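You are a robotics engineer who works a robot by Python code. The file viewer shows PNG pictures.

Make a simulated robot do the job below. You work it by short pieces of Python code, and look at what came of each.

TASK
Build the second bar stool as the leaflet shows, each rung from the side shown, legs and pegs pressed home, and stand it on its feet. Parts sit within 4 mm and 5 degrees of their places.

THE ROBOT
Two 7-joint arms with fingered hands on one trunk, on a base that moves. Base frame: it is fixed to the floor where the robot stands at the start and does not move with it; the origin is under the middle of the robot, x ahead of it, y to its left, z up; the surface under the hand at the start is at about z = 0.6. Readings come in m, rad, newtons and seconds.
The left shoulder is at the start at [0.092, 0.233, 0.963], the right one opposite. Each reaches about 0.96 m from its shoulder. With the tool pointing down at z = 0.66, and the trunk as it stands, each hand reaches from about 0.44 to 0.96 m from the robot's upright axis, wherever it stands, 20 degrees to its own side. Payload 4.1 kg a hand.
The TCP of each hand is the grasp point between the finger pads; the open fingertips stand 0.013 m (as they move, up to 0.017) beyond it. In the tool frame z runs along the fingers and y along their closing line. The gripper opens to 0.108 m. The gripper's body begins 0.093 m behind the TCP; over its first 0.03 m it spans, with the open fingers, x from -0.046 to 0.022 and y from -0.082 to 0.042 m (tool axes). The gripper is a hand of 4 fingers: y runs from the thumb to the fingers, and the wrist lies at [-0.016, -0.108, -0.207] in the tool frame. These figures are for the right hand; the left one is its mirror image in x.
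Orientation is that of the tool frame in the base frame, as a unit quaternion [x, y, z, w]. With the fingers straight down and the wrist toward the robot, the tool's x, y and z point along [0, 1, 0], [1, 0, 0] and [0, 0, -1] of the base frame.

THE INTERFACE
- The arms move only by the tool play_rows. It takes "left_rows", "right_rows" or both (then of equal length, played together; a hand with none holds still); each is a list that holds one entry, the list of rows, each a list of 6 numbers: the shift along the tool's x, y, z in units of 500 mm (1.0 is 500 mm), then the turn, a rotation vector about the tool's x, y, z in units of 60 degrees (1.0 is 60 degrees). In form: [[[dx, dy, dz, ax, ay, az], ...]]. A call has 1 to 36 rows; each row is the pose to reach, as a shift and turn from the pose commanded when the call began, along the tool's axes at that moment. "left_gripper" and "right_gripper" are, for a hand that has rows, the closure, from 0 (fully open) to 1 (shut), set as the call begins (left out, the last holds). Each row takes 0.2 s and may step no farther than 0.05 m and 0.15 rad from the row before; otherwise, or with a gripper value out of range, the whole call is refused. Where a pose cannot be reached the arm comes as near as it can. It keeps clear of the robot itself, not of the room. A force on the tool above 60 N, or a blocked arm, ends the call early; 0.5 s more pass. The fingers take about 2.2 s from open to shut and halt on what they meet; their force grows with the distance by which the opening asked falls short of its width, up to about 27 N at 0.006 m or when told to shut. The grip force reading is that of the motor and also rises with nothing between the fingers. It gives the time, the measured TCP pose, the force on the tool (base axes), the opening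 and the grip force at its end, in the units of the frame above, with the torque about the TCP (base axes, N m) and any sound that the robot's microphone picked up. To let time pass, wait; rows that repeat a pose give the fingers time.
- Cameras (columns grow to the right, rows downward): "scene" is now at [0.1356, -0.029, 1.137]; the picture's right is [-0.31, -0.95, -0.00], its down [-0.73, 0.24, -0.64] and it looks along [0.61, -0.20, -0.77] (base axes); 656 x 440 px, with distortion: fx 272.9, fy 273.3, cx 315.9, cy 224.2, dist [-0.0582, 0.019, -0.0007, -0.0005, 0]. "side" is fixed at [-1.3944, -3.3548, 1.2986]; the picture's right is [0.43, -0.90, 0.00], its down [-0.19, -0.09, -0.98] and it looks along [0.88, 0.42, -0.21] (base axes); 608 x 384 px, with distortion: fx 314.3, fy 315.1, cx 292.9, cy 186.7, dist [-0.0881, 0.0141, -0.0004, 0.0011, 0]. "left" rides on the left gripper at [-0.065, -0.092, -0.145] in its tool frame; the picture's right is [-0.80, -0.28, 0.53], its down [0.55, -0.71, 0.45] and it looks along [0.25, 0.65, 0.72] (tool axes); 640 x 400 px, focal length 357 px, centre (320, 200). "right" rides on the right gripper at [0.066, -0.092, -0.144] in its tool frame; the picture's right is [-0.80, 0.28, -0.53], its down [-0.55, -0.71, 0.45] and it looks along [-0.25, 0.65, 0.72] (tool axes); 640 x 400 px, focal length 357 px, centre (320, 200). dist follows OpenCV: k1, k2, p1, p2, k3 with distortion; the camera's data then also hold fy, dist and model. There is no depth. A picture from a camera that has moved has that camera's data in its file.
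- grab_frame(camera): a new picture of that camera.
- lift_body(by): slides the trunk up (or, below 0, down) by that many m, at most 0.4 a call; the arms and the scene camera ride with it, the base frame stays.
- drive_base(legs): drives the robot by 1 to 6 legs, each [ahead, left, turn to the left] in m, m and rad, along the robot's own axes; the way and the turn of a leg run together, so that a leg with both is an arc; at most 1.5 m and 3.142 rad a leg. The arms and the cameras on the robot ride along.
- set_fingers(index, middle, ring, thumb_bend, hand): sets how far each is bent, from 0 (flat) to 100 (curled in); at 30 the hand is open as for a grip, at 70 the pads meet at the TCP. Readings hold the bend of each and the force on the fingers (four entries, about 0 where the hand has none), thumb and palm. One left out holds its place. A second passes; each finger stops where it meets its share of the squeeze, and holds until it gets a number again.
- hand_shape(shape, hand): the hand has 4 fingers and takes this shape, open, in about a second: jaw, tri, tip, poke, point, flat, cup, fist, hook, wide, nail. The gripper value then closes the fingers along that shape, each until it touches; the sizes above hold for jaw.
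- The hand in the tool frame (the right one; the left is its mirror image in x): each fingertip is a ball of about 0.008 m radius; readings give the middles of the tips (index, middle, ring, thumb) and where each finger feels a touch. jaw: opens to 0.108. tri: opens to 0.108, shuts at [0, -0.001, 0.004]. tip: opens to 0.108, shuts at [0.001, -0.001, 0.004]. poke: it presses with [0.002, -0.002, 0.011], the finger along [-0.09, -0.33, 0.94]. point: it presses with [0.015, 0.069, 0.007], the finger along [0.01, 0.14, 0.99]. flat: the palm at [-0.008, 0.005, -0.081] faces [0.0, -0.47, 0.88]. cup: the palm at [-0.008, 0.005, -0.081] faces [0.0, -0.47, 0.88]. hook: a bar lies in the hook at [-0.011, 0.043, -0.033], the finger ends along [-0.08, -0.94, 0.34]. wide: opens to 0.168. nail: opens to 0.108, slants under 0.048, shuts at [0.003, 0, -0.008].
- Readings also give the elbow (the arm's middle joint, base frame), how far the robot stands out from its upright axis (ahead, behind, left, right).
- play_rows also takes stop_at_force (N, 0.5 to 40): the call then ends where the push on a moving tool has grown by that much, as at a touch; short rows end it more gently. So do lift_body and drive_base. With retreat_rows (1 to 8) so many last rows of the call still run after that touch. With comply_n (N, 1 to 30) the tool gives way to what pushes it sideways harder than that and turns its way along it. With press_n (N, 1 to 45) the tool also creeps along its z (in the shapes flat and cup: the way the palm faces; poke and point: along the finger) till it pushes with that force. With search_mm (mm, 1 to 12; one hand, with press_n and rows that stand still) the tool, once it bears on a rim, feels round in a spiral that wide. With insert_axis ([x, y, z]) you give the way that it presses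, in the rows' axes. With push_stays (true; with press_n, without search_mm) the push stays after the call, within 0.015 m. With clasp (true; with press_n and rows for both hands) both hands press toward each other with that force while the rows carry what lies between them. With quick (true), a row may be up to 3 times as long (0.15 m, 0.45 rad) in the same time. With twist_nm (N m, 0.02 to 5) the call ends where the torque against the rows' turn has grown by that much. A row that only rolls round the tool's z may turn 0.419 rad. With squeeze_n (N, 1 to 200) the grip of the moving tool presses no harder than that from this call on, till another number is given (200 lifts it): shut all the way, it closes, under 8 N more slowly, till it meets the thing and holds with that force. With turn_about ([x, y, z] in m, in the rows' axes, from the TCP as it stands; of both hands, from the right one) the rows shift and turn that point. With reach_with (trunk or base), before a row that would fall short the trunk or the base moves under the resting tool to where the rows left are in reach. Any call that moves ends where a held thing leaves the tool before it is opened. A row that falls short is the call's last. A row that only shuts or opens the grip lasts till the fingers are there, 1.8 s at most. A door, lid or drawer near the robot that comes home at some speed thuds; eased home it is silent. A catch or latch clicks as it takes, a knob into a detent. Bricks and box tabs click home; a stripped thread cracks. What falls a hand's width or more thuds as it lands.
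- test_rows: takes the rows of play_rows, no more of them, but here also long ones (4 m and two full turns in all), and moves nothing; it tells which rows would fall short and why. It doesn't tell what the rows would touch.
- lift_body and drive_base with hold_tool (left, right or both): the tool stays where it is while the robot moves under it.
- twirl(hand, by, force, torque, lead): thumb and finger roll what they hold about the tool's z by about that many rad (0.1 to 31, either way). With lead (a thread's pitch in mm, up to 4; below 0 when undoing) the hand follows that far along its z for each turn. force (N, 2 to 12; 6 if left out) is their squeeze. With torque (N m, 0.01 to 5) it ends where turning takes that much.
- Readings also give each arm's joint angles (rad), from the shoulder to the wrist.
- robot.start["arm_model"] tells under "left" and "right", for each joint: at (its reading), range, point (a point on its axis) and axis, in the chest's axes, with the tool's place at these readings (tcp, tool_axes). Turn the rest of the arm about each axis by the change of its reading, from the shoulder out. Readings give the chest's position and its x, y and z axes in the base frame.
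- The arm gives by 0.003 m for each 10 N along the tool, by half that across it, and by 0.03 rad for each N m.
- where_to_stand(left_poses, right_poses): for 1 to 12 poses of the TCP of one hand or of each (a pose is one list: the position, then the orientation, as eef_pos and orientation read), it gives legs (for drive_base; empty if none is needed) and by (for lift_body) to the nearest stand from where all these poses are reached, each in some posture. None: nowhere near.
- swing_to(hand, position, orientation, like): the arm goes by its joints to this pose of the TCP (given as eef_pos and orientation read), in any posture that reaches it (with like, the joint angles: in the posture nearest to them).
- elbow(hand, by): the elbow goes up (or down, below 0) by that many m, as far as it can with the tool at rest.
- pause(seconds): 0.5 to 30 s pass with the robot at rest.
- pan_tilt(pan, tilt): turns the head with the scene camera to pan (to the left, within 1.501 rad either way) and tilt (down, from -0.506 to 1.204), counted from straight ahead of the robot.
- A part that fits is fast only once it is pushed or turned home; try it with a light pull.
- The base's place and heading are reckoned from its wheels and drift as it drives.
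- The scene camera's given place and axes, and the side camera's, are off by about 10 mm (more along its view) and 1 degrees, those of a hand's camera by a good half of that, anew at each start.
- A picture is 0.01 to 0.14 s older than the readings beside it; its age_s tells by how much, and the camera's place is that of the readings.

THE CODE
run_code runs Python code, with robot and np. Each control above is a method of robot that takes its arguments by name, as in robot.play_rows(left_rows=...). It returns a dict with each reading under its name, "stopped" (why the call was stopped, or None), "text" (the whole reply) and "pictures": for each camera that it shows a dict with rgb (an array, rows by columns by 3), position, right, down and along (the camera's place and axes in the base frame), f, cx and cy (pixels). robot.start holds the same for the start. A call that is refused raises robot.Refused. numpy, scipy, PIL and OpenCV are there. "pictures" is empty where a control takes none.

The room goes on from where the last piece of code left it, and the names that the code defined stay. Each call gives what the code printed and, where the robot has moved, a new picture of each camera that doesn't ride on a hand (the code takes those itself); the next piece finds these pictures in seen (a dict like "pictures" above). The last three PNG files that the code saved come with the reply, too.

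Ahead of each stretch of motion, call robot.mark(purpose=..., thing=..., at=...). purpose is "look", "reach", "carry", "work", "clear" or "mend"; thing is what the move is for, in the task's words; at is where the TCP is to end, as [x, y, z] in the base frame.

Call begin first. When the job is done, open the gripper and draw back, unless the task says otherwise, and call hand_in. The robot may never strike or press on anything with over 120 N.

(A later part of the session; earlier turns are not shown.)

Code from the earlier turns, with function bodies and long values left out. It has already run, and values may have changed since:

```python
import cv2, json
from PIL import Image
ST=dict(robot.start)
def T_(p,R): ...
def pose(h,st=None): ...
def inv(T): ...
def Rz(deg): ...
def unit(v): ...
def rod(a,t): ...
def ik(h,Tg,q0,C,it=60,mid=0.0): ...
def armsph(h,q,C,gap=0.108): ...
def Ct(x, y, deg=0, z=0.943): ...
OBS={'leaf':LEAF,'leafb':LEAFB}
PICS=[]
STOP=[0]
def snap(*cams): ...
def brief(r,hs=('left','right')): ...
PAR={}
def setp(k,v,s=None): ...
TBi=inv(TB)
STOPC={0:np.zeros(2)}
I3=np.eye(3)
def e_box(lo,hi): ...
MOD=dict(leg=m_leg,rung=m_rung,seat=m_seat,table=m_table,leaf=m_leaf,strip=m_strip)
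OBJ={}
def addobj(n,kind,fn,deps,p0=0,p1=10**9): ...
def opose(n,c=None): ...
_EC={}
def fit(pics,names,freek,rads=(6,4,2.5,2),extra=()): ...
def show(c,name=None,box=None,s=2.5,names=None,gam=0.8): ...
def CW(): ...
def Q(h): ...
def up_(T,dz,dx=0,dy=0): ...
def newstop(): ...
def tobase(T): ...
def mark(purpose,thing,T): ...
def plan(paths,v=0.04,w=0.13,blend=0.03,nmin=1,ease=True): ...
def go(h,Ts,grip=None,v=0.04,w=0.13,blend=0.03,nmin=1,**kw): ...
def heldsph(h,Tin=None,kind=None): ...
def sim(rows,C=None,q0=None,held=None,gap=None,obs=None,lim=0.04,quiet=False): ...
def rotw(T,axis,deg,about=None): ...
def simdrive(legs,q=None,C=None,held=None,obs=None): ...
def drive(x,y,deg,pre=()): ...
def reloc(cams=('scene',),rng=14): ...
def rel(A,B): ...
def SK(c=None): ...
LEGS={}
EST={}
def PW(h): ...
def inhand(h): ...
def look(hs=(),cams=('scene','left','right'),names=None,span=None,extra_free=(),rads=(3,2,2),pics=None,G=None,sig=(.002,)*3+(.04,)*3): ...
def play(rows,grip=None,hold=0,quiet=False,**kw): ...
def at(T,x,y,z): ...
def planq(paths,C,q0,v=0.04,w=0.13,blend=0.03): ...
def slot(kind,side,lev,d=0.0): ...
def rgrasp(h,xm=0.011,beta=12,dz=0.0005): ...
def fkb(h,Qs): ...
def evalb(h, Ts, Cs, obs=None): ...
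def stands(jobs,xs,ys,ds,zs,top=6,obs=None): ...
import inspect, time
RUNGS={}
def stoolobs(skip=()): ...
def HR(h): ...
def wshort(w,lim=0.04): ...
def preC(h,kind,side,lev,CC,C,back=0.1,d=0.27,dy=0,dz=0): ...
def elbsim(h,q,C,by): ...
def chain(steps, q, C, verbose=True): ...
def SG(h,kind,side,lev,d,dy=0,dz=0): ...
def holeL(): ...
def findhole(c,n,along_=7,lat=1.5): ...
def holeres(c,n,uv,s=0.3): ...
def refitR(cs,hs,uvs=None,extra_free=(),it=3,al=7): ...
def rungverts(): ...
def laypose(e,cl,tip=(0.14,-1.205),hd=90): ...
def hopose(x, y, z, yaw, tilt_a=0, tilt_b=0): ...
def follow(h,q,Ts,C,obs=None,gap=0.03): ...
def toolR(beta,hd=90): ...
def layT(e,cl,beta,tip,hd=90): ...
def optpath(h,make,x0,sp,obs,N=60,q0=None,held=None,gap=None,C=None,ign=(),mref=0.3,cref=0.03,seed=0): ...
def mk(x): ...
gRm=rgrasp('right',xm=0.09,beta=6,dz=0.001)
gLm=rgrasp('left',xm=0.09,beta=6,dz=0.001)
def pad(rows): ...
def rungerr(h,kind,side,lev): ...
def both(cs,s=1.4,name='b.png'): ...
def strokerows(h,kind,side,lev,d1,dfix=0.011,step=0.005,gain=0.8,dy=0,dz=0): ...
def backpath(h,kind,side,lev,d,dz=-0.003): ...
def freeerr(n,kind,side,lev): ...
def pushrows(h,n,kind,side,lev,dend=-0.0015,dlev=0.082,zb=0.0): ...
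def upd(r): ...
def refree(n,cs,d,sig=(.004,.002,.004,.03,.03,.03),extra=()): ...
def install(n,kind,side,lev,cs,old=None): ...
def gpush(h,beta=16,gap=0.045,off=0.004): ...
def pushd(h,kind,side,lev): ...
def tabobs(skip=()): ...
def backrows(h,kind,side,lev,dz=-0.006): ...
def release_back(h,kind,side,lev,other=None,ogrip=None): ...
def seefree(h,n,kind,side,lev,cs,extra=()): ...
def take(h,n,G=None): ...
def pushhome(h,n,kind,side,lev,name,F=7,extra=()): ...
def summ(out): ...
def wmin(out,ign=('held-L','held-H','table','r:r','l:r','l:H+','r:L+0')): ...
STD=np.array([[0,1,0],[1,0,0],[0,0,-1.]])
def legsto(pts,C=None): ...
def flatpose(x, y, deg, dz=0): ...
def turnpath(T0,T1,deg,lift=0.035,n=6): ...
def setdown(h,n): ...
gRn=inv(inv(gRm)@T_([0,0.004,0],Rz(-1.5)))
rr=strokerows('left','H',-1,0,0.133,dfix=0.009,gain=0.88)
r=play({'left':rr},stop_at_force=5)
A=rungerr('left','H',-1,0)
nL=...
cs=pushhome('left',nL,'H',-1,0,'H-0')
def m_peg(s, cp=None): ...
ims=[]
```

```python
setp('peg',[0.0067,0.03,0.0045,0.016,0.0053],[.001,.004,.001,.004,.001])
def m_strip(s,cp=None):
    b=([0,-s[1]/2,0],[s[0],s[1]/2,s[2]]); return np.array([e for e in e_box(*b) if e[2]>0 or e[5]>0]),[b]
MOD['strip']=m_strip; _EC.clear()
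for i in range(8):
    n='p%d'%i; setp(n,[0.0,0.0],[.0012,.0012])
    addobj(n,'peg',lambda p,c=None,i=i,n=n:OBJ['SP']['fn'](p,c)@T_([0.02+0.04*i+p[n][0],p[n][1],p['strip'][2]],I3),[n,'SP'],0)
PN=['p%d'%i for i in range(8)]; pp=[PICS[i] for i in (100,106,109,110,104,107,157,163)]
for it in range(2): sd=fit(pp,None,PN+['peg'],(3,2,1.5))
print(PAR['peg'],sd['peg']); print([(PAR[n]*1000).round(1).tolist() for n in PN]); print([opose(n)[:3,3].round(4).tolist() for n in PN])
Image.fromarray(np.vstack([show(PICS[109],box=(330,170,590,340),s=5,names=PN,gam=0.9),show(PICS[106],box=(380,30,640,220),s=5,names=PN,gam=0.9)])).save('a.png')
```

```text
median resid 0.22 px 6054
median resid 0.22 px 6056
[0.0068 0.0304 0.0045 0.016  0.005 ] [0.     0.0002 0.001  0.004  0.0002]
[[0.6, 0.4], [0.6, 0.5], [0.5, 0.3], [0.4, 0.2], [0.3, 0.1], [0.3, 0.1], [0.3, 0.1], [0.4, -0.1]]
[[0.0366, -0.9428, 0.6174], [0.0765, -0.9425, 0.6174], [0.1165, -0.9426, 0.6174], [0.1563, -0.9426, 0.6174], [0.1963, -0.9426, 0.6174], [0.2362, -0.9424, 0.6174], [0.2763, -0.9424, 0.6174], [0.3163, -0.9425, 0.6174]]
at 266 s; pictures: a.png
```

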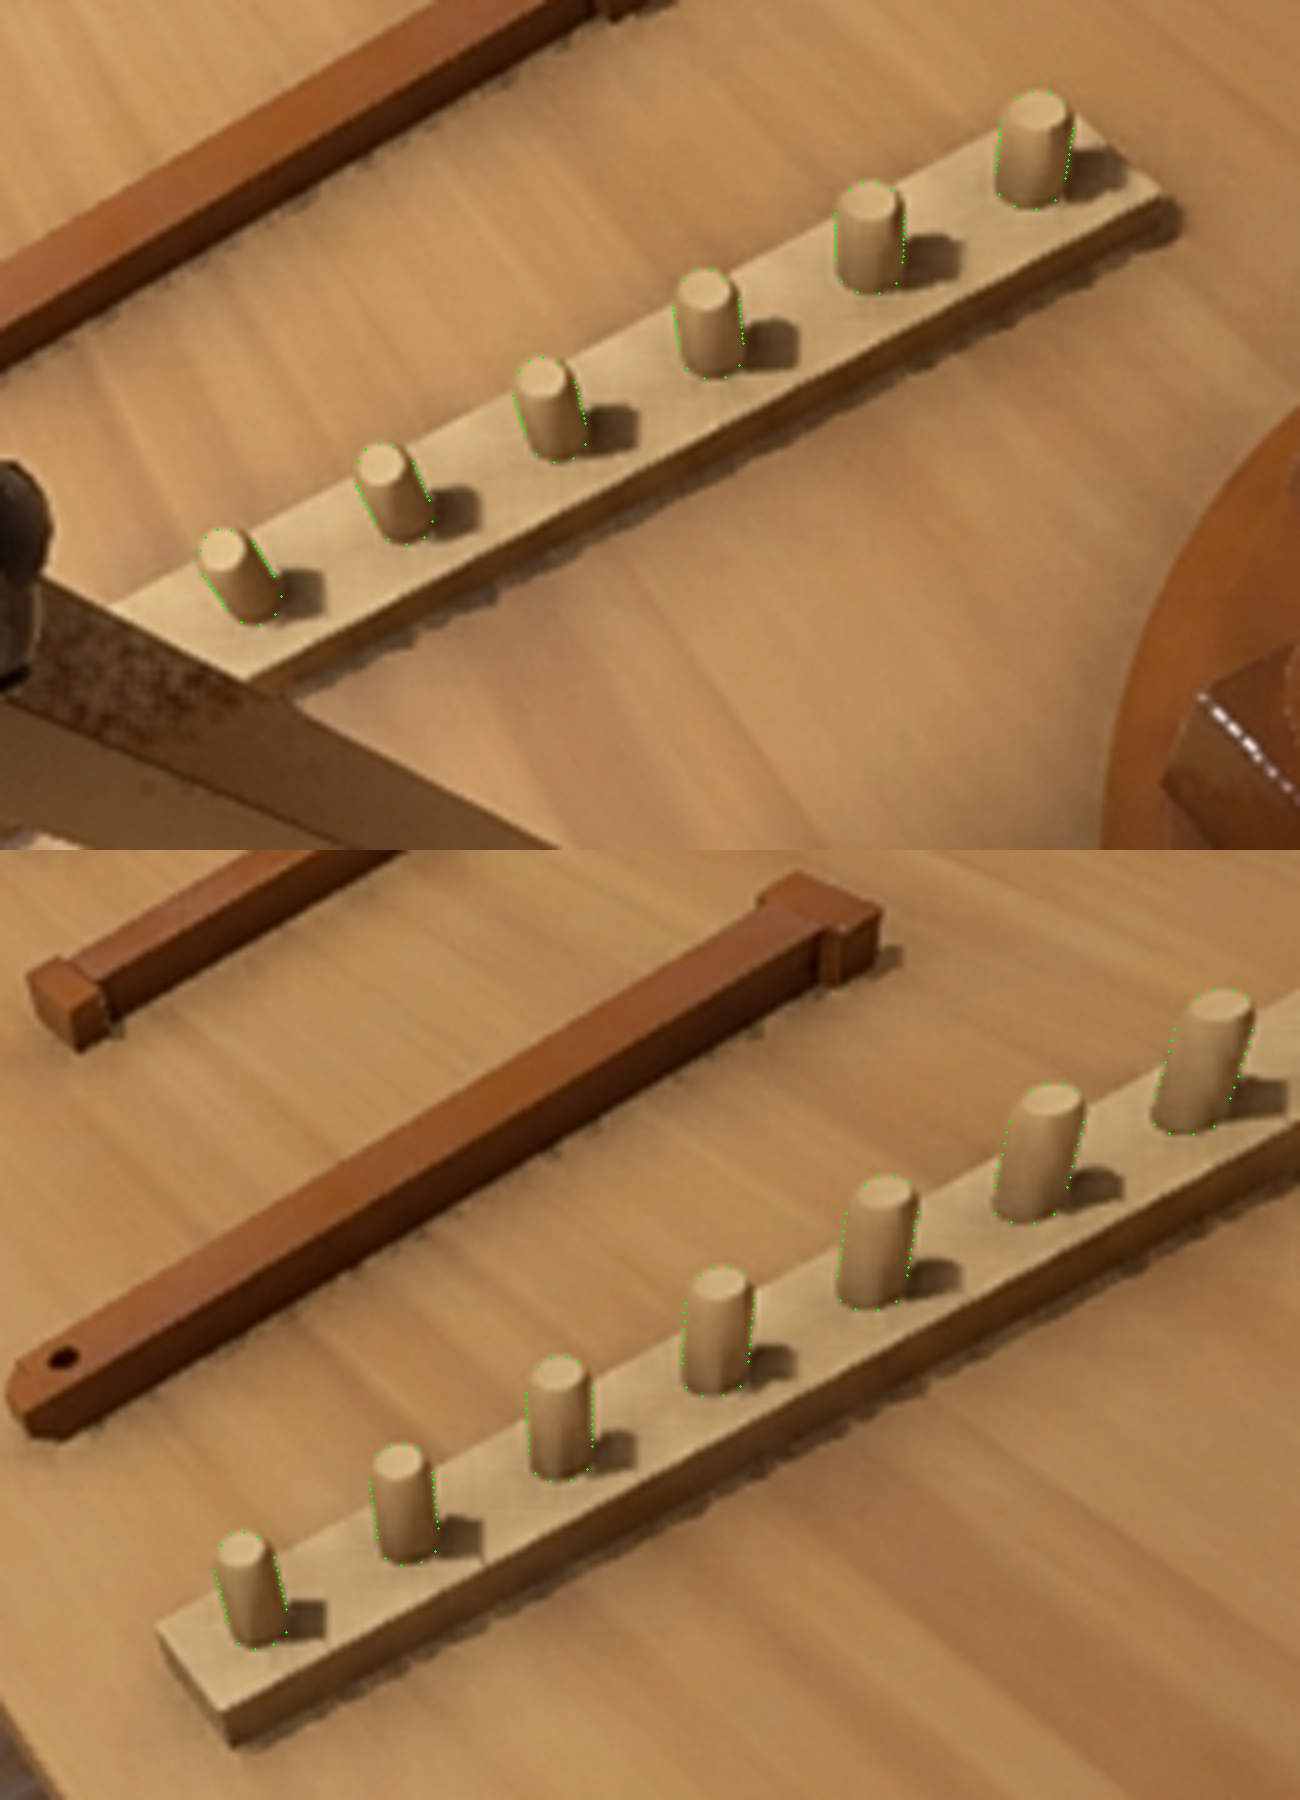

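```python
def gpeg(h,lean=24,zg=0.021,off=0.0):
    b=np.radians(lean); z=np.array([-np.sin(b),0,-np.cos(b)]); lead=np.array([-np.cos(b),0,np.sin(b)]); x=lead*(1 if h=='right' else -1); R=np.c_[x,np.cross(z,x),z]
    c=np.array([0.001 if h=='right' else -0.001,-0.001,0.004]); return T_(np.array([off,0,zg])-R@c,R)
def pegslot(kind,side,lev,dz=0): return slot(kind,side,lev)@T_([PAR['rung'][3],0,PAR['rung'][1]/2+dz],I3)
def pegat(n,az): return T_(opose(n)[:3,3],Rz(az))
Sk=SK(); S0=PAR[Sk].copy(); print(S0)
TA=[slot('L',-1,0,0.265)@gRn,slot('L',-1,0,0.133)@gRn,slot('L',-1,0,0)@gpush('right')]
for X in (0.20,0.24):
    PAR[Sk]=np.array([X,S0[1],S0[2]]); ob=stoolobs()
    TL=[pegat('p5',60)@gpeg('left')]+[pegslot(k,s,0,0.01)@gpeg('left') for k,s in(('L',-1),('L',1),('H',1))]
    TR=[pegat('p0',240)@gpeg('right'),pegslot('H',-1,0,0.01)@gpeg('right')]
    print('X',X); G,QQ=stands([('left',TL),('right',TR)],np.arange(-0.46,-0.25,0.04),np.arange(-1.3,-0.95,0.05),(-15,0,15),(1.14,1.22,1.3),top=6,obs=ob); print(QQ[0].round(2))
PAR[Sk]=S0
```

```text
[ 0.3589 -1.1736  0.0025]
X 0.2
[-0.3  -1.05  0.    1.3 ] [1.01 0.39 0.77 0.55 0.42 0.4 ]
[-0.26 -1.    0.    1.3 ] [1.   0.39 0.73 0.66 0.58 0.38]
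[-0.26 -1.05  0.    1.3 ] [1.07 0.32 0.67 0.66 0.4  0.45]
[-0.26 -0.95  0.    1.3 ] [0.91 0.45 0.8  0.53 0.68 0.29]
[-0.34 -1.05  0.    1.22] [1.03 0.28 0.7  0.4  0.45 0.31]
[-0.3 -1.   0.   1.3] [0.95 0.46 0.83 0.37 0.56 0.27]
[[ 0.53  0.61 -1.3   1.35  0.91 -0.26  0.5 ]
 [ 0.09  0.44 -1.09  2.13 -0.21 -1.2   1.39]
 [ 0.96  0.65 -1.67  1.74  0.1  -0.83  2.14]
 [ 1.04  0.19 -0.83  0.85  1.63 -1.4  -0.83]
 [ 0.29  0.11 -1.71  1.34 -0.47 -1.4   2.58]
 [ 0.97  0.62 -0.92  0.95  1.9  -1.51 -1.09]]
X 0.24
[-0.26 -1.05  0.    1.3 ] [1.07 0.39 0.77 0.55 0.4  0.4 ]
[-0.3  -1.05  0.    1.22] [0.96 0.28 0.7  0.4  0.46 0.31]
[-0.26 -1.    0.    1.3 ] [1.   0.46 0.83 0.37 0.58 0.27]
[-0.26 -1.    0.    1.22] [0.89 0.26 0.65 0.65 0.61 0.27]
[-0.26 -0.95  0.    1.22] [0.91 0.36 0.73 0.5  0.65 0.23]
[-0.3  -1.1   0.    1.22] [0.93 0.22 0.66 0.52 0.28 0.42]
[[ 0.51  0.67 -1.45  1.4   0.42 -0.16  1.02]
 [ 0.09  0.44 -1.09  2.13 -0.21 -1.2   1.39]
 [ 0.96  0.65 -1.67  1.74  0.1  -0.83  2.14]
 [ 1.04  0.19 -0.83  0.85  1.63 -1.4  -0.83]
 [ 0.24  0.11 -1.76  1.37 -0.52 -1.45  2.6 ]
 [ 0.97  0.62 -0.92  0.95  1.9  -1.51 -1.09]]
at 266 s; pictures: none, as the robot has not moved
```

```python
C=CW(); q0={'right':Q('right'),'left':Q('left')}; L0=PW('left'); R0=PW('right'); ob=tabobs()
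ob['seat']=(opose('S')@T_([0,0,-.016],I3),np.array([.113,.113,.016]))
def seatd(cs_,rs_): p=cs_-opose('S')[:3,3]+[0,0,.016]; return np.hypot(np.maximum(np.hypot(p[:,0],p[:,1])-0.146,0),p[:,2])-0.016-rs_
g7=T_([0.0,0,0],rod([1,0,0],np.radians(-6)))@T_([0,0.002,0.0005],I3)@gRm; Tg7=opose('r7')@g7; print(Tg7.round(3))
q7=ik('right',Tg7,Q('right'),C,100); print(q7[0].round(2),q7[1]); print('seat clearance',seatd(*armsph('right',q7[0],C,0.034))[:8].round(4))
CM=Ct(-0.30,-1.05,0,C[2,3]); Rpre=slot('L',-1,0,0.265)@gRn
Ltr=C@T_([0.44,0.33,-0.50],rod([0,1,0],np.radians(-8))@STD); print('left travel',Ltr[:3,3],(CM@inv(C)@Ltr)[:3,3])
Rtr=C@T_([-0.10,-0.04,0],I3)@inv(CM)@Rpre; print('right travel',Rtr[:3,3])
gD=slot('L',-1,0)@rgrasp('right',0.105,6,0.0)
steps=[('pre',{'right':[up_(Tg7,0.06)],'left':[up_(L0,0,-0.1),Ltr]},{},0.035,ob),('pick',{'right':[Tg7]},{},0.035,ob),
  ('carry',{'right':[up_(Tg7,0.04,0,-0.02),Rtr]},{'right':heldsph('right',inv(gRm),'rung')},0.02,ob)]
qT,_,_=chain(steps,q0,C)
for pts in ([(-0.42,-1.55,15),(-0.40,-1.2,0),(-0.30,-1.05,0)],[(-0.42,-1.5,10),(-0.30,-1.05,0)],[(-0.46,-1.45,5),(-0.30,-1.05,0)]): simdrive(legsto(pts),qT,C,held={'right':heldsph('right',inv(gRm),'rung')},obs=ob)
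steps=[('pre',{'right':[Rpre]},{},0.02,ob),('stroke',{'right':[slot('L',-1,0,0.133)@gRn]},{},0.02,ob),('back',{'right':[slot('L',-1,0,0.14)@gpush('right')]},{},0.045,ob),('push',{'right':[slot('L',-1,0,0.0)@gpush('right')]},{},0.045,ob)]
qM,_,_=chain(steps,qT,CM)
```

```text
[[-0.994 -0.003 -0.107  0.357]
 [-0.015  0.995  0.104 -1.382]
 [ 0.106  0.105 -0.989  0.616]
 [ 0.     0.     0.     1.   ]]
[ 0.64  0.35 -1.48  0.59 -0.18  0.29  1.29] 1.1406926079966489e-05
seat clearance [0.0131 0.0127 0.0143 0.0606 0.0154 0.0136 0.0416 0.0391]
left travel [-0.0862 -1.1966  0.8194] [ 0.14   -0.72    0.8204]
right travel [ 0.4845 -1.7176  0.7876]
pre 11 r m0.55 e0.000 [0.74, 0.56, -1.61, 1.0, -0.09, 0.08, 1.36] l m0.41 e0.000 [-0.05, 1.07, -0.89, 2.09, -0.27, -0.86, 1.42] 
      {'l:L-1-1': (0.03, 0), 'l:H-0': (0.017, 0)}
pick 4 r m0.59 e0.000 [0.66, 0.37, -1.54, 0.63, -0.05, 0.26, 1.22] 
      {'r:r7': (0.0, 1)}
carry 12 r m0.76 e0.000 [0.22, 1.33, -1.18, 1.75, -0.15, -0.34, 1.71] 
      {'r:held-r7': (-0.01, 0), 'r:r7': (0.001, 1), 'r:held-post': (0.037, 0), 'r:held-wall': (0.016, 0), 'r:wall': (0.038, 7)}
  min dist to table legs 0.420
  drive [[-0.132  0.301 -0.533]
 [ 0.066  0.345 -0.262]
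 [ 0.1    0.15   0.   ]] {'r:wall': (0.016, 36, 0.0)}
  min dist to table legs 0.420
  drive [[-0.122  0.341 -0.62 ]
 [ 0.159  0.438 -0.175]] {'r:wall': (0.016, 36, 0.0)}
  min dist to table legs 0.420
  drive [[-0.152  0.401 -0.707]
 [ 0.177  0.393 -0.087]] {'r:wall': (0.016, 36, 0.0)}
pre 5 r m0.77 e0.000 [0.55, 1.2, -1.39, 1.63, 0.1, -0.39, 1.6] 
      {}
stroke 5 r m0.74 e0.000 [0.61, 1.02, -1.42, 1.77, 0.09, -0.71, 1.64] 
      {'r:L-1-1': (0.014, 0), 'r:H-0': (0.022, 4)}
back 5 r m0.75 e0.000 [0.4, 1.22, -1.26, 1.59, 0.04, -0.18, 1.7] 
      {'r:L-1-1': (0.034, 0)}
push 5 r m0.74 e0.000 [0.46, 1.06, -1.31, 1.78, 0.01, -0.54, 1.73] 
      {'r:L-1-1': (0.011, 0), 'r:H-0': (0.025, 4)}
at 266 s; pictures: none, as the robot has not moved
```

```python
g7=T_([0.0,0,0],rod([1,0,0],np.radians(-3)))@T_([0,0.0015,0.0003],I3)@gRm; Tg7=opose('r7')@g7
rows=plan({'right':[up_(Tg7,0.06)],'left':[up_(L0,0,-0.1),Ltr]},v=0.035); q,w,e,m=sim(rows,obs=ob,gap={'right':.035})
mark('reach','rung',Tg7); r=play(rows,{'right':0.68})
cs=snap('scene','right'); fit(cs,None,['r7'],(3,2,2)); print(PAR['r7']); Tg7=opose('r7')@g7
r=go('right',Tg7,v=0.02); cs=snap('scene','right'); fit(cs,None,['r7'],(3,2,2)); d=rel(opose('r7')@g7,PW('right')); print('off',d,PAR['r7']); both(cs,2)
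```

```text
sim right 11 rows err 0.0000 margin 0.55 [ 0.81  0.56 -1.74  1.02  0.03  0.05  1.36] elb [ 0.36 -1.75  1.1 ]
  sim left 11 rows err 0.0000 margin 0.41 [-0.05  1.07 -0.89  2.09 -0.27 -0.86  1.42] elb [-0.51 -1.29  1.12]
    {'l:L-1-1': (0.027, 0, 0), 'l:H-0': (0.014, 0, 0)}
t 269.2 stopped: None base [-0.0136, -1.3403, 0.638] chest z 1.3218
  right [0.5566, -1.0633, 0.6764] F [0.3, 0.3, 0.2] M [-0.02, -0.01, 0.03] gap 0.0335 grip 0.0 ff [0.0, 0.0, 0.0, 0.0, 0.0, 0.0] q [0.817, 0.562, -1.74, 1.038, 0.051, 0.035, 1.34]
  left [0.1481, -0.8104, 0.8189] F [0.5, -0.6, 0.4] M [0.03, 0.01, -0.01] gap 0.0447 grip 0.1 ff [0.0, 0.0, 0.0, 0.1, 0.1, 0.0] q [-0.049, 1.082, -0.897, 2.084, -0.276, -0.846, 1.442]
  err right [ 0.2 -1.8 -0.4  0.5 -0.1  2.9]
  err left [ 0.3 -2.4  0.5  1.2  2.7  2.2]
[]
pics [(168, 'scene'), (169, 'right')]
median resid 0.24 px 1374
[ 0.4566 -1.3797 -3.142 ]
t 270.8 stopped: None base [-0.0137, -1.3404, 0.638] chest z 1.3214
  right [0.559, -1.0595, 0.6298] F [-4.1, -4.1, 30.8] M [1.12, -0.47, 0.11] gap 0.0347 grip 0.0 ff [0.1, 31.4, 0.0, 0.0, 0.1, 0.0] q [0.712, 0.396, -1.639, 0.705, 0.093, 0.204, 1.173]
  err right [ -1.   -5.8 -13.8 -42.9  10.6  -6.5]
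[]
pics [(170, 'scene'), (171, 'right')]
median resid 0.21 px 1322
off [ -0.79   6.79 -13.07  -2.24  -0.38  -0.5 ] [ 0.4566 -1.38   -3.1438]
at 271 s; pictures: scene, side, b.png
```

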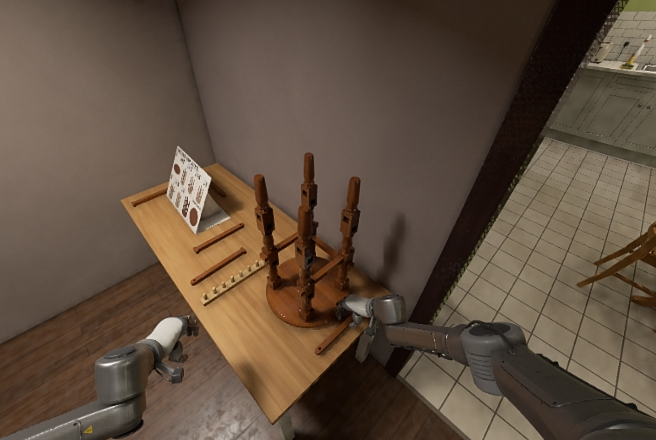

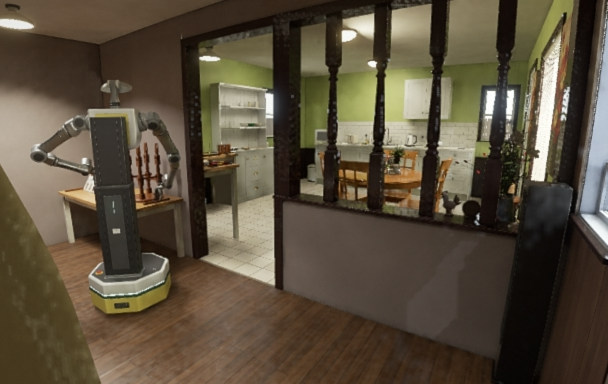

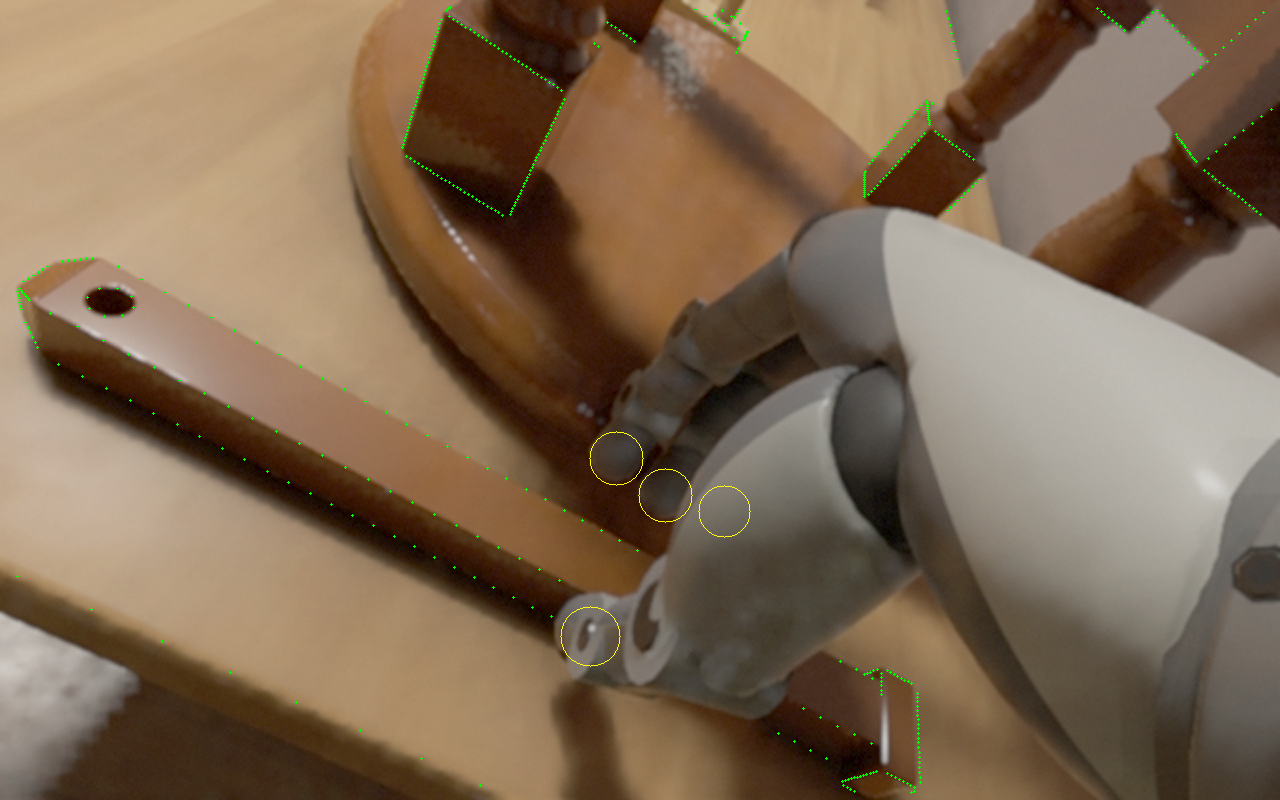

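```python
print(ST.get('right_touch'),ST['right_fingertips']); t=np.r_[ST['right_touch'][1],1]; P=PW('right')@t; print(P,P[:2]-opose('S')[:2,3],np.hypot(*(P[:2]-opose('S')[:2,3])))
print((PW('right')@np.c_[np.array(ST['right_fingertips']),np.ones(4)].T).T.round(4))
```

```text
[None, [-0.0091, 0.038, 0.0001], None, None] [[0.0086, 0.0248, 0.0042], [-0.0091, 0.0219, 0.0024], [-0.0274, 0.0262, -0.0007], [-0.002, -0.0256, 0.0034]]
[ 0.3687 -1.3375  0.6317  1.    ] [ 0.0098 -0.1639] 0.1642290784169684
[[ 0.3507 -1.3505  0.6282  1.    ]
 [ 0.3685 -1.3533  0.6279  1.    ]
 [ 0.387  -1.3491  0.6296  1.    ]
 [ 0.3614 -1.4006  0.6233  1.    ]]
at 271 s; pictures: none, as the robot has not moved
```

```python
def stoolobs(skip=()):
    o={k:v for k,v in OBS.items() if k!='seat'}; S=opose('S')
    for i,a in enumerate((0,30,60)): o['seat' if i==0 else 'seat%d'%i]=(S@T_([0,0,-.016],Rz(a)),np.array([.16,.045,.016])); o['seat%d'%(i+3)]=(S@T_([0,0,-.016],Rz(a+90)),np.array([.16,.045,.016]))
    for n in LEGS:
        if n not in skip: o[n]=(opose(n)@T_([0,0,.245],I3),np.array([.02,.02,.245]))
    for n in RUNGS:
        if n not in skip: o[n]=(opose(n)@T_([.119,0,0],I3),np.array([.133,.012,.01]))
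    return o
grid=[(x,y,d) for x in(-0.34,-0.30,-0.26) for y in(-1.08,-1.03,-0.98) for d in(0,8,16)]
def best(h,Ts,zs,obs):
    s=np.array([evalb(h,Ts,[Ct(*g,z) for g in grid],obs)[0].min(1) for z in zs]); return s
s1=best('right',[opose('r3')@gRm],(1.14,1.22,1.3),stoolobs()); s2=best('right',TA,(1.3,),stoolobs())
PAR[Sk]=np.array([0.20,S0[1],S0[2]]); ob2=stoolobs()
s3=best('left',[pegat('p5',60)@gpeg('left')]+[pegslot(k,s,0,0.01)@gpeg('left') for k,s in(('L',-1),('L',1),('H',1))],(1.3,),ob2)
s4=best('right',[pegat('p0',240)@gpeg('right'),pegslot('H',-1,0,0.01)@gpeg('right')],(1.3,),ob2); PAR[Sk]=S0
for i,g in enumerate(grid): print(g,s1[:,i].round(2),s2[:,i].round(2),s3[:,i].round(2),s4[:,i].round(2))
```

```text
(-0.34, -1.08, 0) [ 0.34 -1.   -1.  ] [0.79] [-1.] [0.06]
(-0.34, -1.08, 8) [ 0.56  0.39 -1.  ] [0.71] [-1.] [0.38]
(-0.34, -1.08, 16) [0.62 0.62 0.07] [0.67] [-1.] [0.45]
(-0.34, -1.03, 0) [ 0.5   0.33 -1.  ] [0.8] [-1.] [-1.]
(-0.34, -1.03, 8) [ 0.68  0.55 -1.  ] [0.75] [-1.] [0.27]
(-0.34, -1.03, 16) [0.74 0.73 0.54] [0.7] [-1.] [0.32]
(-0.34, -0.98, 0) [ 0.63  0.49 -1.  ] [0.85] [-1.] [-1.]
(-0.34, -0.98, 8) [0.74 0.68 0.47] [0.81] [-1.] [0.08]
(-0.34, -0.98, 16) [0.8  0.8  0.69] [0.77] [-1.] [0.23]
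(-0.3, -1.08, 0) [ 0.4   0.23 -1.  ] [0.69] [0.35] [0.29]
(-0.3, -1.08, 8) [ 0.55  0.46 -1.  ] [0.63] [-1.] [0.36]
(-0.3, -1.08, 16) [0.62 0.62 0.45] [0.59] [-1.] [0.44]
(-0.3, -1.03, 0) [ 0.54  0.4  -1.  ] [0.73] [0.42] [0.35]
(-0.3, -1.03, 8) [0.6  0.59 0.4 ] [0.67] [-1.] [0.4]
(-0.3, -1.03, 16) [0.65 0.72 0.61] [0.62] [-1.] [0.45]
(-0.3, -0.98, 0) [0.65 0.54 0.35] [0.78] [0.22] [0.22]
(-0.3, -0.98, 8) [0.71 0.71 0.56] [0.74] [-1.] [0.31]
(-0.3, -0.98, 16) [0.72 0.8  0.72] [0.69] [-1.] [0.33]
(-0.26, -1.08, 0) [ 0.41  0.31 -1.  ] [0.6] [0.29] [0.3]
(-0.26, -1.08, 8) [0.48 0.48 0.3 ] [0.54] [0.35] [0.33]
(-0.26, -1.08, 16) [0.54 0.56 0.5 ] [0.51] [0.07] [0.42]
(-0.26, -1.03, 0) [0.53 0.45 0.27] [0.64] [0.35] [0.43]
(-0.26, -1.03, 8) [0.6  0.61 0.47] [0.59] [0.41] [0.46]
(-0.26, -1.03, 16) [0.63 0.68 0.62] [0.56] [-1.] [0.51]
(-0.26, -0.98, 0) [0.64 0.58 0.44] [0.7] [0.42] [0.38]
(-0.26, -0.98, 8) [0.7  0.7  0.61] [0.67] [0.28] [0.39]
(-0.26, -0.98, 16) [0.71 0.72 0.72] [0.62] [-1.] [0.44]
at 271 s; pictures: none, as the robot has not moved
```

```python
C=CW(); CM=Ct(-0.26,-1.02,6,C[2,3]); ob=tabobs(); EST['right']=('T',Tg7,STOP[0],pose('right'))
qc=ik('right',Tg7,Q('right'),C)[0]; q0={'right':qc,'left':Q('left')}
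Tg3=opose('r3')@gRm; Rtr=C@T_([0.38,-0.17,-0.56],Rz(-22)@(inv(CM)@Tg3)[:3,:3]); print(Rtr[:3,3],(CM@inv(C)@Rtr)[:3,3])
pR=[up_(Tg7,0.07,0,-0.012),Rtr]
qT,_,_=chain([('ret',{'right':pR},{},0.035,ob)],q0,C)
pts=[(-0.40,-1.52,15),(-0.36,-1.2,0),(-0.26,-1.02,6)]; simdrive(legsto(pts),qT,C,held={},obs=ob)
hr={'right':heldsph('right',inv(gRm),'rung')}
for dz in (0,-0.05):
  steps=[('C',up_(CM,dz)),('pick',{'right':[up_(Tg3,0.06),Tg3]},{},0.045,ob),('carry',{'right':[up_(Tg3,0.08),at(rotw(Tg3,[0,0,1],-55),0.07,-1.1,0.76),at(Rpre,0.13,-1.44,0.785),Rpre]},hr,0.02,ob),
   ('stroke',{'right':[slot('L',-1,0,0.133)@gRn]},{},0.02,ob),('back',{'right':[slot('L',-1,0,0.14)@gpush('right')]},{},0.045,ob),('push',{'right':[slot('L',-1,0,0.0)@gpush('right')]},{},0.045,ob)]
  qM,_,_=chain(steps,qT,CM)
```

```text
[ 0.2254 -1.5912  0.762 ] [ 0.1357 -1.1493  0.7614]
ret 10 r m0.64 e0.000 [0.8, 1.03, -1.92, 1.88, -0.25, -0.18, 1.26] 
      {'r:seat3': (0.016, 1), 'r:seat4': (0.02, 2), 'r:seat2': (0.029, 0), 'r:r7': (0.004, 1)}
  min dist to table legs 0.425
  drive [[-0.093  0.316 -0.532]
 [ 0.082  0.313 -0.262]
 [ 0.109  0.175  0.105]] {'r:L-1+1': (0.048, 7, 1.0), 'r:H+0': (0.039, 7, 1.0)}
pick 12 r m0.27 e0.000 [0.92, -0.06, -2.3, 0.65, 0.21, 0.32, 1.2] 
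      {'r:H+0': (0.022, 31), 'r:L-1+1': (-0.002, 27), 'r:L-1-1': (0.0, 25), 'r:strip': (0.033, 3), 'r:r3': (0.007, 2)}
carry 23 r m0.31 e0.000 [0.45, 1.39, -1.48, 1.6, -0.54, -0.25, 2.33] 
      {'r:held-r3': (-0.008, 0), 'r:L-1+1': (-0.004, 25), 'r:H+0': (0.03, 30), 'r:r3': (0.003, 1), 'r:L-1-1': (0.009, 24), 'r:held-L-1+1': (0.03, 0), 'r:held-L-1-1': (0.01, 17), 'r:held-H-0': (0.027, 17)}
stroke 5 r m0.67 e0.000 [0.7, 1.25, -1.76, 1.84, -0.27, -0.64, 2.17] 
      {'r:L-1-1': (0.014, 0), 'r:H-0': (0.022, 4)}
back 5 r m0.42 e0.000 [0.01, 1.3, -0.87, 1.48, -0.88, 0.05, 2.54] 
      {'r:L-1-1': (0.034, 0)}
push 5 r m0.34 e0.000 [0.58, 1.29, -1.67, 1.78, -0.57, -0.47, 2.5] 
      {'r:L-1-1': (0.011, 0), 'r:H-0': (0.025, 4)}
pick 11 r m0.34 e0.000 [1.06, 0.06, -2.23, 0.98, 0.19, 0.16, 1.23] 
      {'r:H+0': (0.013, 29), 'r:L-1+1': (-0.016, 25), 'r:L-1-1': (-0.013, 25), 'r:strip': (0.021, 3), 'r:r3': (0.007, 2)}
carry 23 r m0.28 e0.000 [0.62, 1.51, -1.65, 1.73, -0.51, -0.28, 2.37] 
      {'r:held-r3': (-0.008, 0), 'r:L-1+1': (-0.022, 25), 'r:H+0': (0.021, 29), 'r:r3': (0.003, 1), 'r:L-1-1': (-0.014, 22), 'r:held-L-1+1': (0.03, 0), 'r:held-L-1-1': (0.01, 17), 'r:held-H-0': (0.027, 17)}
stroke 5 r m0.54 e0.000 [0.86, 1.34, -1.89, 1.97, -0.22, -0.67, 2.19] 
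      {'r:L-1-1': (0.014, 0), 'r:H-0': (0.022, 4)}
back 5 r m0.27 e0.000 [0.06, 1.45, -0.93, 1.6, -0.95, 0.03, 2.71] 
      {'r:L-1-1': (0.034, 0)}
push 5 r m0.23 e0.000 [0.76, 1.38, -1.84, 1.92, -0.53, -0.51, 2.53] 
      {'r:L-1-1': (0.011, 0), 'r:H-0': (0.025, 4)}
at 271 s; pictures: none, as the robot has not moved
```

```python
for st in ((-0.26,-1.02,6),(-0.28,-0.98,8),(-0.33,-0.97,16),(-0.34,-1.0,22)):
  for eb in (0,-0.08):
    Cm=Ct(*st,C[2,3]); Rt=C@T_([0.38,-0.15,-0.56],Rz(-15)@(inv(Cm)@Tg3)[:3,:3])
    steps=[('ret',{'right':[up_(Tg7,0.07,0,-0.012),Rt]},{},0.035,ob),('elb','right',eb),('C',Cm),('pick',{'right':[up_(Tg3,0.06),Tg3]},{},0.045,ob),('carry',{'right':[up_(Tg3,0.08),at(rotw(Tg3,[0,0,1],-60),0.05,-1.08,0.76),at(Rpre,0.11,-1.44,0.785),Rpre]},hr,0.02,ob),
     ('stroke',{'right':[slot('L',-1,0,0.133)@gRn]},{},0.02,ob),('back',{'right':[slot('L',-1,0,0.14)@gpush('right')]},{},0.045,ob),('push',{'right':[slot('L',-1,0,0.0)@gpush('right')]},{},0.045,ob)]
    q,_,out=chain(steps,q0,C,False); print(st,eb,[round(float(m['right']),2) for m,e,w in out],summ(out)[1],q['right'].round(2),wmin(out[1:],ign=('r:r3','r:held-r3','r:held-L-1-1')))
```

```text
(-0.26, -1.02, 6) 0 [0.56, 0.28, 0.32, 0.57, 0.24, 0.14] 0.0 [ 0.68  1.29 -1.8   1.77 -0.63 -0.49  2.63] {'r:H+0': (0.019, 31), 'r:L-1+1': (-0.003, 25), 'r:L-1-1': (-0.003, 25), 'r:strip': (0.033, 3), 'r:held-H-0': (0.028, 17), 'r:H-0': (0.022, 4)}
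(-0.26, -1.02, 6) -0.08 [0.56, 0.4, 0.35, 0.6, 0.62, 0.59] 0.0 [-0.1   0.98 -0.67  1.92  0.2  -0.61  1.19] {'r:H+0': (0.027, 35), 'r:L-1+1': (0.007, 33), 'r:strip': (0.033, 3), 'r:held-H-0': (0.028, 17), 'r:H-0': (0.022, 4)}
(-0.28, -0.98, 8) 0 [0.58, 0.38, 0.21, 0.25, 0.17, 0.04] 0.0 [ 0.58  1.35 -1.68  1.66 -0.81 -0.34  2.8 ] {'r:L-1+1': (-0.001, 25), 'r:L-1-1': (0.012, 24), 'r:H+0': (0.028, 31), 'r:strip': (0.037, 3), 'r:held-H-0': (0.028, 17), 'r:H-0': (0.022, 4)}
(-0.28, -0.98, 8) -0.08 [0.58, 0.5, 0.36, 0.67, 0.69, 0.66] 0.0 [-0.12  1.05 -0.62  1.85  0.3  -0.51  1.16] {'r:L-1+1': (0.018, 33), 'r:strip': (0.037, 3), 'r:held-H-0': (0.028, 17), 'r:H-0': (0.022, 4)}
(-0.33, -0.97, 16) 0 [0.61, 0.47, 0.03, 0.03, 0.14, 0.1] 0.0 [ 0.24  1.4  -1.26  1.55 -0.92 -0.2   2.88] {'r:L-1-1': (0.036, 24), 'r:L-1+1': (0.01, 28), 'r:H+0': (0.034, 30), 'r:held-H-0': (0.028, 17), 'r:H-0': (0.022, 4)}
(-0.33, -0.97, 16) -0.08 [0.61, 0.5, 0.4, 0.76, 0.79, 0.76] 0.0 [-0.19  1.15 -0.59  1.75  0.26 -0.38  1.34] {'r:L-1+1': (0.032, 25), 'r:held-H-0': (0.028, 17), 'r:H-0': (0.022, 4)}
(-0.34, -1.0, 22) 0 [0.58, 0.53, 0.11, 0.03, 0.03, 0.06] 0.0 [ 0.09  1.43 -1.17  1.61 -0.84 -0.28  2.83] {'r:L-1-1': (0.027, 24), 'r:L-1+1': (0.005, 25), 'r:H+0': (0.031, 29), 'r:held-H-0': (0.028, 17), 'r:H-0': (0.022, 4)}
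(-0.34, -1.0, 22) -0.08 [0.58, 0.5, 0.38, 0.74, 0.75, 0.75] 0.0 [-0.31  1.15 -0.52  1.77  0.1  -0.38  1.53] {'r:L-1+1': (0.018, 25), 'r:held-H-0': (0.028, 17), 'r:H-0': (0.022, 4)}
at 271 s; pictures: none, as the robot has not moved
```

```python
Cm=Ct(-0.33,-0.97,16,C[2,3]); Rt=C@T_([0.38,-0.15,-0.56],Rz(-15)@(inv(Cm)@Tg3)[:3,:3])
rows=plan({'right':[up_(Tg7,0.07,0,-0.012),Rt]},v=0.035); sim(rows,q0=q0,obs=ob,gap={'right':.035})
mark('mend','rung',Rt); r=play(rows)
mark('reach','rung',Tg3); r=upd(robot.elbow(hand='right',by=-0.08)); brief(r,('right',)); EST.clear()
pts=[(-0.41,-1.50,20),(-0.33,-0.97,16)]; simdrive(legsto(pts),obs=ob)
r=drive(*pts[-1],pre=pts[:-1]); cs=reloc(('scene',)); cs=snap('scene','left','right'); fit(cs,None,['stop%d'%STOP[0],SK(),'r3'],(3,2,2)); print(PAR[SK()],PAR['r3'],CW()[:3,3])
show(cs[0],'a.png',s=2)
```

```text
sim right 11 rows err 0.0001 margin 0.61 [ 0.79  1.   -1.91  1.9  -0.23 -0.27  1.29] elb [ 0.41 -1.89  1.18]
    {'r:seat3': (0.016, 1, 0), 'r:seat4': (0.019, 2, 0), 'r:seat2': (0.029, 0, 0), 'r:r7': (0.003, 1, 0)}
t 273.5 stopped: None base [-0.0136, -1.3403, 0.638] chest z 1.3189
  right [0.3828, -1.2371, 0.7614] F [0.2, -0.9, -0.2] M [-0.01, 0.0, -0.03] gap 0.034 grip 0.1 ff [0.0, 0.1, 0.0, 0.0, 0.1, 0.1] q [0.785, 1.009, -1.909, 1.918, -0.255, -0.276, 1.297]
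  err right [-1.3  1.6  0.5 -4.7 -0.5 -5.7]
[]
t 275.0 stopped: None base [-0.0136, -1.3403, 0.638] chest z 1.3197
  right [0.3829, -1.2372, 0.7601] F [-0.2, -0.2, -0.1] M [-0.03, 0.03, -0.02] gap 0.034 grip 0.1 ff [0.0, 0.0, 0.0, 0.1, 0.1, 0.1] q [0.321, 0.958, -1.267, 2.066, 0.552, -0.579, 0.229]
  min dist to table legs 0.420
  drive [[-0.081  0.342 -0.445]
 [ 0.24   0.479 -0.07 ]] {}
t 280.4 stopped: None base [-0.0558, -0.539, 0.102] chest z 1.3216
  left [0.3509, -0.1663, 0.8194] F [0.1, 0.9, 0.5] M [-0.01, -0.01, 0.01] gap 0.0447 grip 0.0 ff [0.0, 0.1, 0.0, 0.0, 0.0, 0.0] q [-0.045, 1.084, -0.899, 2.084, -0.272, -0.853, 1.436]
  right [0.3358, -0.6542, 0.7598] F [0.3, 0.9, -0.4] M [0.0, -0.02, 0.02] gap 0.034 grip 0.1 ff [0.0, 0.1, 0.1, 0.1, 0.0, 0.0] q [0.321, 0.958, -1.267, 2.066, 0.546, -0.579, 0.23]
Traceback (most recent call last):
  File "code155", line 6, in <module>
    r=drive(*pts[-1],pre=pts[:-1]); cs=reloc(('scene',)); cs=snap('scene','left','right'); fit(cs,None,['stop%d'%STOP[0],SK(),'r3'],(3,2,2)); print(PAR[SK()],PAR['r3'],CW()[:3,3])
  File "code35", line 6, in drive
    r=upd(robot.drive_base(legs=legs)); r.pop('pictures',None); brief(r); newstop()
                                                                          ~~~~~~~^^
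  File "code15", line 4, in newstop
    d=(TB@Wo@c)[:2]-STOPC[k]; STOP[0]=k; setp('stop%d'%k,[d[0],d[1],old[2]],[.03,.03,.05])
      ~~~~~~~~~~~~~^~~~~~~~~
ValueError: operands could not be broadcast together with shapes (2,4) (2,)
at 280 s; pictures: scene, side
```

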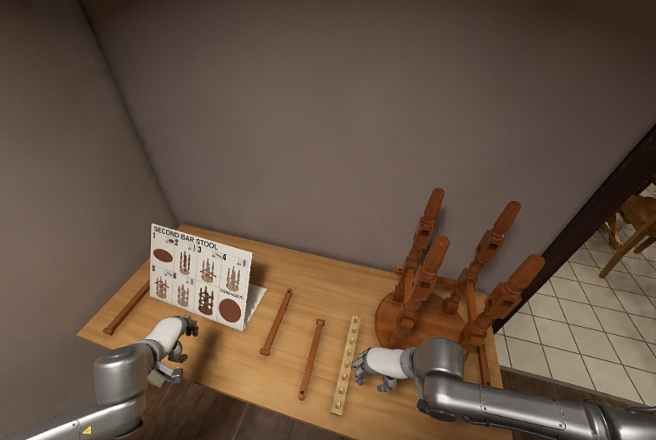

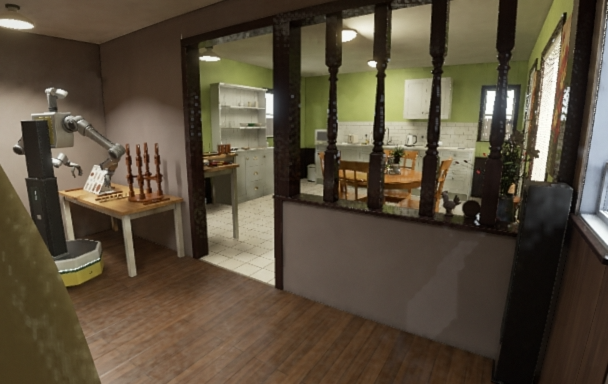

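```python
TB=inv(TBi); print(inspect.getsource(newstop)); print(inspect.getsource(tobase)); print(STOP,len(STOPC),list(STOPC.keys()) if isinstance(STOPC,dict) else '')
import types
used=set()
for n,f in list(globals().items()):
    if isinstance(f,types.FunctionType) and f.__code__.co_filename.startswith('code'):
        st=[f.__code__]
        while st:
            c_=st.pop(); st+=[k for k in c_.co_consts if isinstance(k,types.CodeType)]
            import dis
            used|={i.argval for i in dis.get_instructions(c_) if i.opname=='LOAD_GLOBAL'}
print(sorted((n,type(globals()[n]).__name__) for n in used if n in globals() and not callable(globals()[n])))
```

```text
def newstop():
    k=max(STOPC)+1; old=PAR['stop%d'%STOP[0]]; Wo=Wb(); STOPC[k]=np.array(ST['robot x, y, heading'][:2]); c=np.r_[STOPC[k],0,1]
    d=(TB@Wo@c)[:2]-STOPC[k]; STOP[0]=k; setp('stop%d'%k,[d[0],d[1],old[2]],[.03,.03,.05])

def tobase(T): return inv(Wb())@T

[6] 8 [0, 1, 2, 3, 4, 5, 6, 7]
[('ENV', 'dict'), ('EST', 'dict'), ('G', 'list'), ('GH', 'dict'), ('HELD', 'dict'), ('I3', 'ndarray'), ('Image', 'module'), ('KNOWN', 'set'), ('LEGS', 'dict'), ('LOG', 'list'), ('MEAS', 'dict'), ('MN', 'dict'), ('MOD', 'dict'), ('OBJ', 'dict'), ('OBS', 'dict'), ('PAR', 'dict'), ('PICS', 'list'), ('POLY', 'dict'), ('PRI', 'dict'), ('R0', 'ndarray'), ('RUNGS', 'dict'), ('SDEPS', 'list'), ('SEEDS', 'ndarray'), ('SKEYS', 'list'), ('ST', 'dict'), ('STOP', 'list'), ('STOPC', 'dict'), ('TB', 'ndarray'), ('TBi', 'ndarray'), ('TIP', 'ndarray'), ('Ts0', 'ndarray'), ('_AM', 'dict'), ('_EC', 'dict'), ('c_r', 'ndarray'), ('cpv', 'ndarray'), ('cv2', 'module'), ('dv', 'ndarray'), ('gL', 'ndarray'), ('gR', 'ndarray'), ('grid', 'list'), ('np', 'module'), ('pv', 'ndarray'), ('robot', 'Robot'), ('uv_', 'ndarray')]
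at 280 s; pictures: none, as the robot has not moved
```

```python
STOPC.pop(7); newstop(); print(STOP,CW()[:3,3])
cs=reloc(('scene',)); cs=snap('scene','left','right'); fit(cs,None,['stop%d'%STOP[0],'r3'],(3,2,2)); print(PAR['r3'],CW()[:3,3])
Tg3=opose('r3')@gRm; rows=plan({'right':[up_(Tg3,0.06)]},v=0.035); q,w,e,m=sim(rows,obs=tabobs(),gap={'right':.045})
rows2=planq({'right':[Tg3]},CW(),q); sim(rows2,q0=q,obs=tabobs(),gap={'right':.045})
show(cs[0],'a.png',s=2)
```

```text
[7] [-0.3297 -0.9594  1.3216]
pics [(172, 'scene')]
median resid 0.17 px 939
stop7 [0.0018 0.0078 0.0256] was [0.001  0.0165 0.013 ] sd [0.001  0.001  0.0019] chest [-0.3276 -0.9678  1.3216] 15.52
pics [(173, 'scene'), (174, 'left'), (175, 'right')]
median resid 0.20 px 1520
[ 0.2748 -0.8209  3.1882] [-0.3271 -0.9669  1.3216]
  sim right 9 rows err 0.0002 margin 0.49 [ 0.84  0.43 -1.59  1.3   1.38 -0.4  -0.38] elb [ 0.12 -1.18  1.09]
    {}
  sim right 4 rows err 0.0001 margin 0.68 [ 0.77  0.28 -1.51  1.    1.65 -0.43 -0.79] elb [ 0.09 -1.14  1.06]
    {'r:r3': (0.007, 1, 2), 'r:table': (0.029, 5, 3)}
at 280 s; pictures: a.png
```

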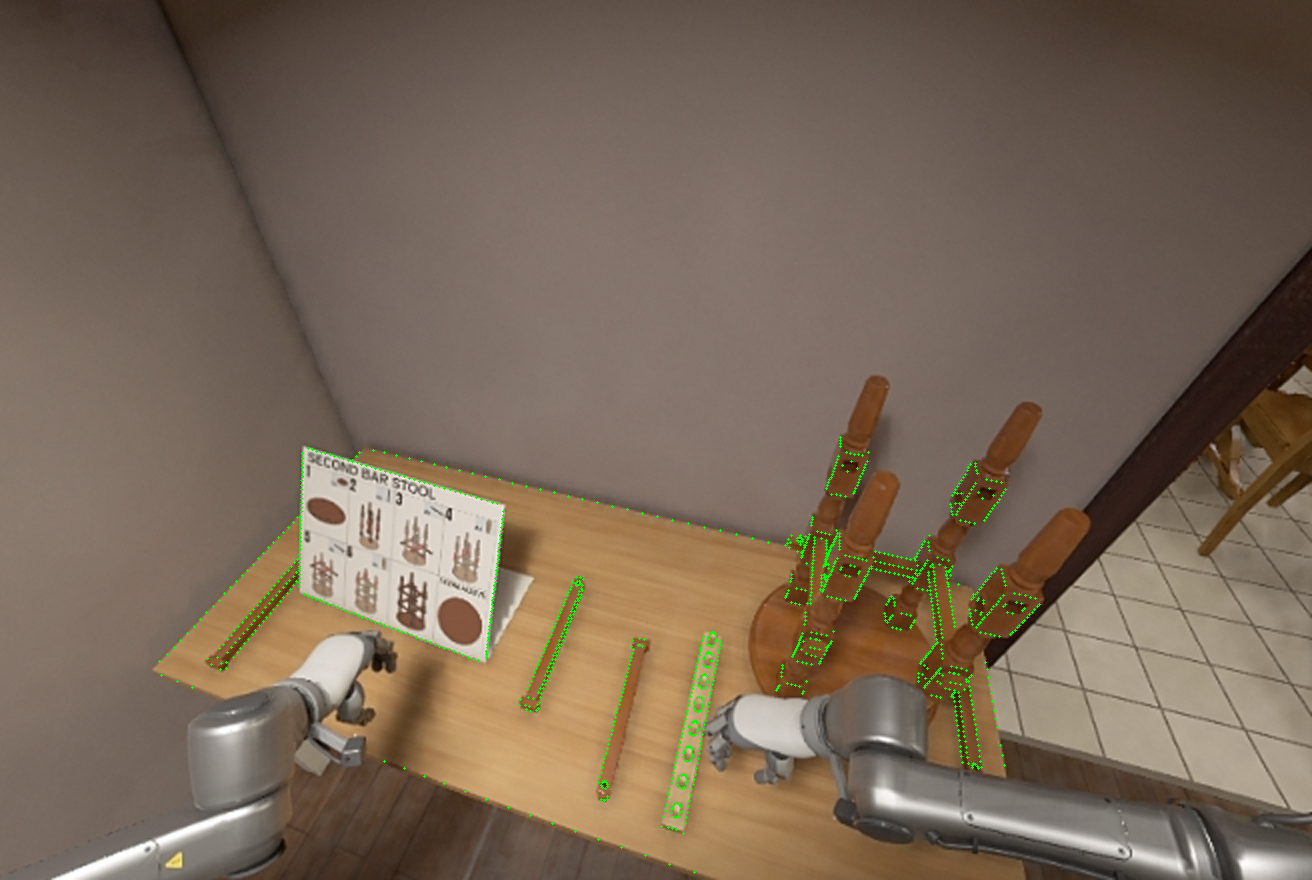

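```python
def pickrung(h,n,G,via=(),v=0.035,other=None):
    Tg=opose(n)@G; rows=plan({h:list(via)+[up_(Tg,0.05),up_(Tg,0.012)]},v=v); rows[h]+=[up_(Tg,0.005),up_(Tg,0.001),Tg]
    if other: rows.update(other); rows=pad(rows)
    sim(rows,obs=tabobs(),gap={h:.045}); mark('reach','rung',Tg); r=play(rows,{h:0.58})
    cs=snap('scene',h); fit(cs,None,[n],(3,2,2)); d=rel(opose(n)@G,PW(h)); print('off',d,PAR[n]); both(cs,1.6); return d
d=pickrung('right','r3',gRm)
```

```text
sim right 13 rows err 0.0001 margin 0.49 [ 0.78  0.28 -1.53  1.    1.67 -0.42 -0.79] elb [ 0.09 -1.14  1.06]
    {'r:strip': (0.036, 3, 5), 'r:r3': (0.007, 2, 10), 'r:table': (0.029, 5, 12)}
t 283.4 stopped: None base [-0.0558, -0.5391, 0.102] chest z 1.3202
  right [0.4656, -0.4858, 0.6157] F [-0.3, -0.1, 0.3] M [0.02, -0.02, 0.01] gap 0.0445 grip 0.1 ff [0.0, 0.0, 0.0, 0.0, 0.1, 0.0] q [0.77, 0.291, -1.511, 1.028, 1.6, -0.422, -0.738]
  err right [-1.  -0.7  0.  -1.4  2.   4.2]
[]
pics [(176, 'scene'), (177, 'right')]
median resid 0.22 px 1040
off [-0.19  0.94 -0.46  0.02 -0.02  0.17] [ 0.2754 -0.8203  3.1886]
at 283 s; pictures: scene, side, b.png
```

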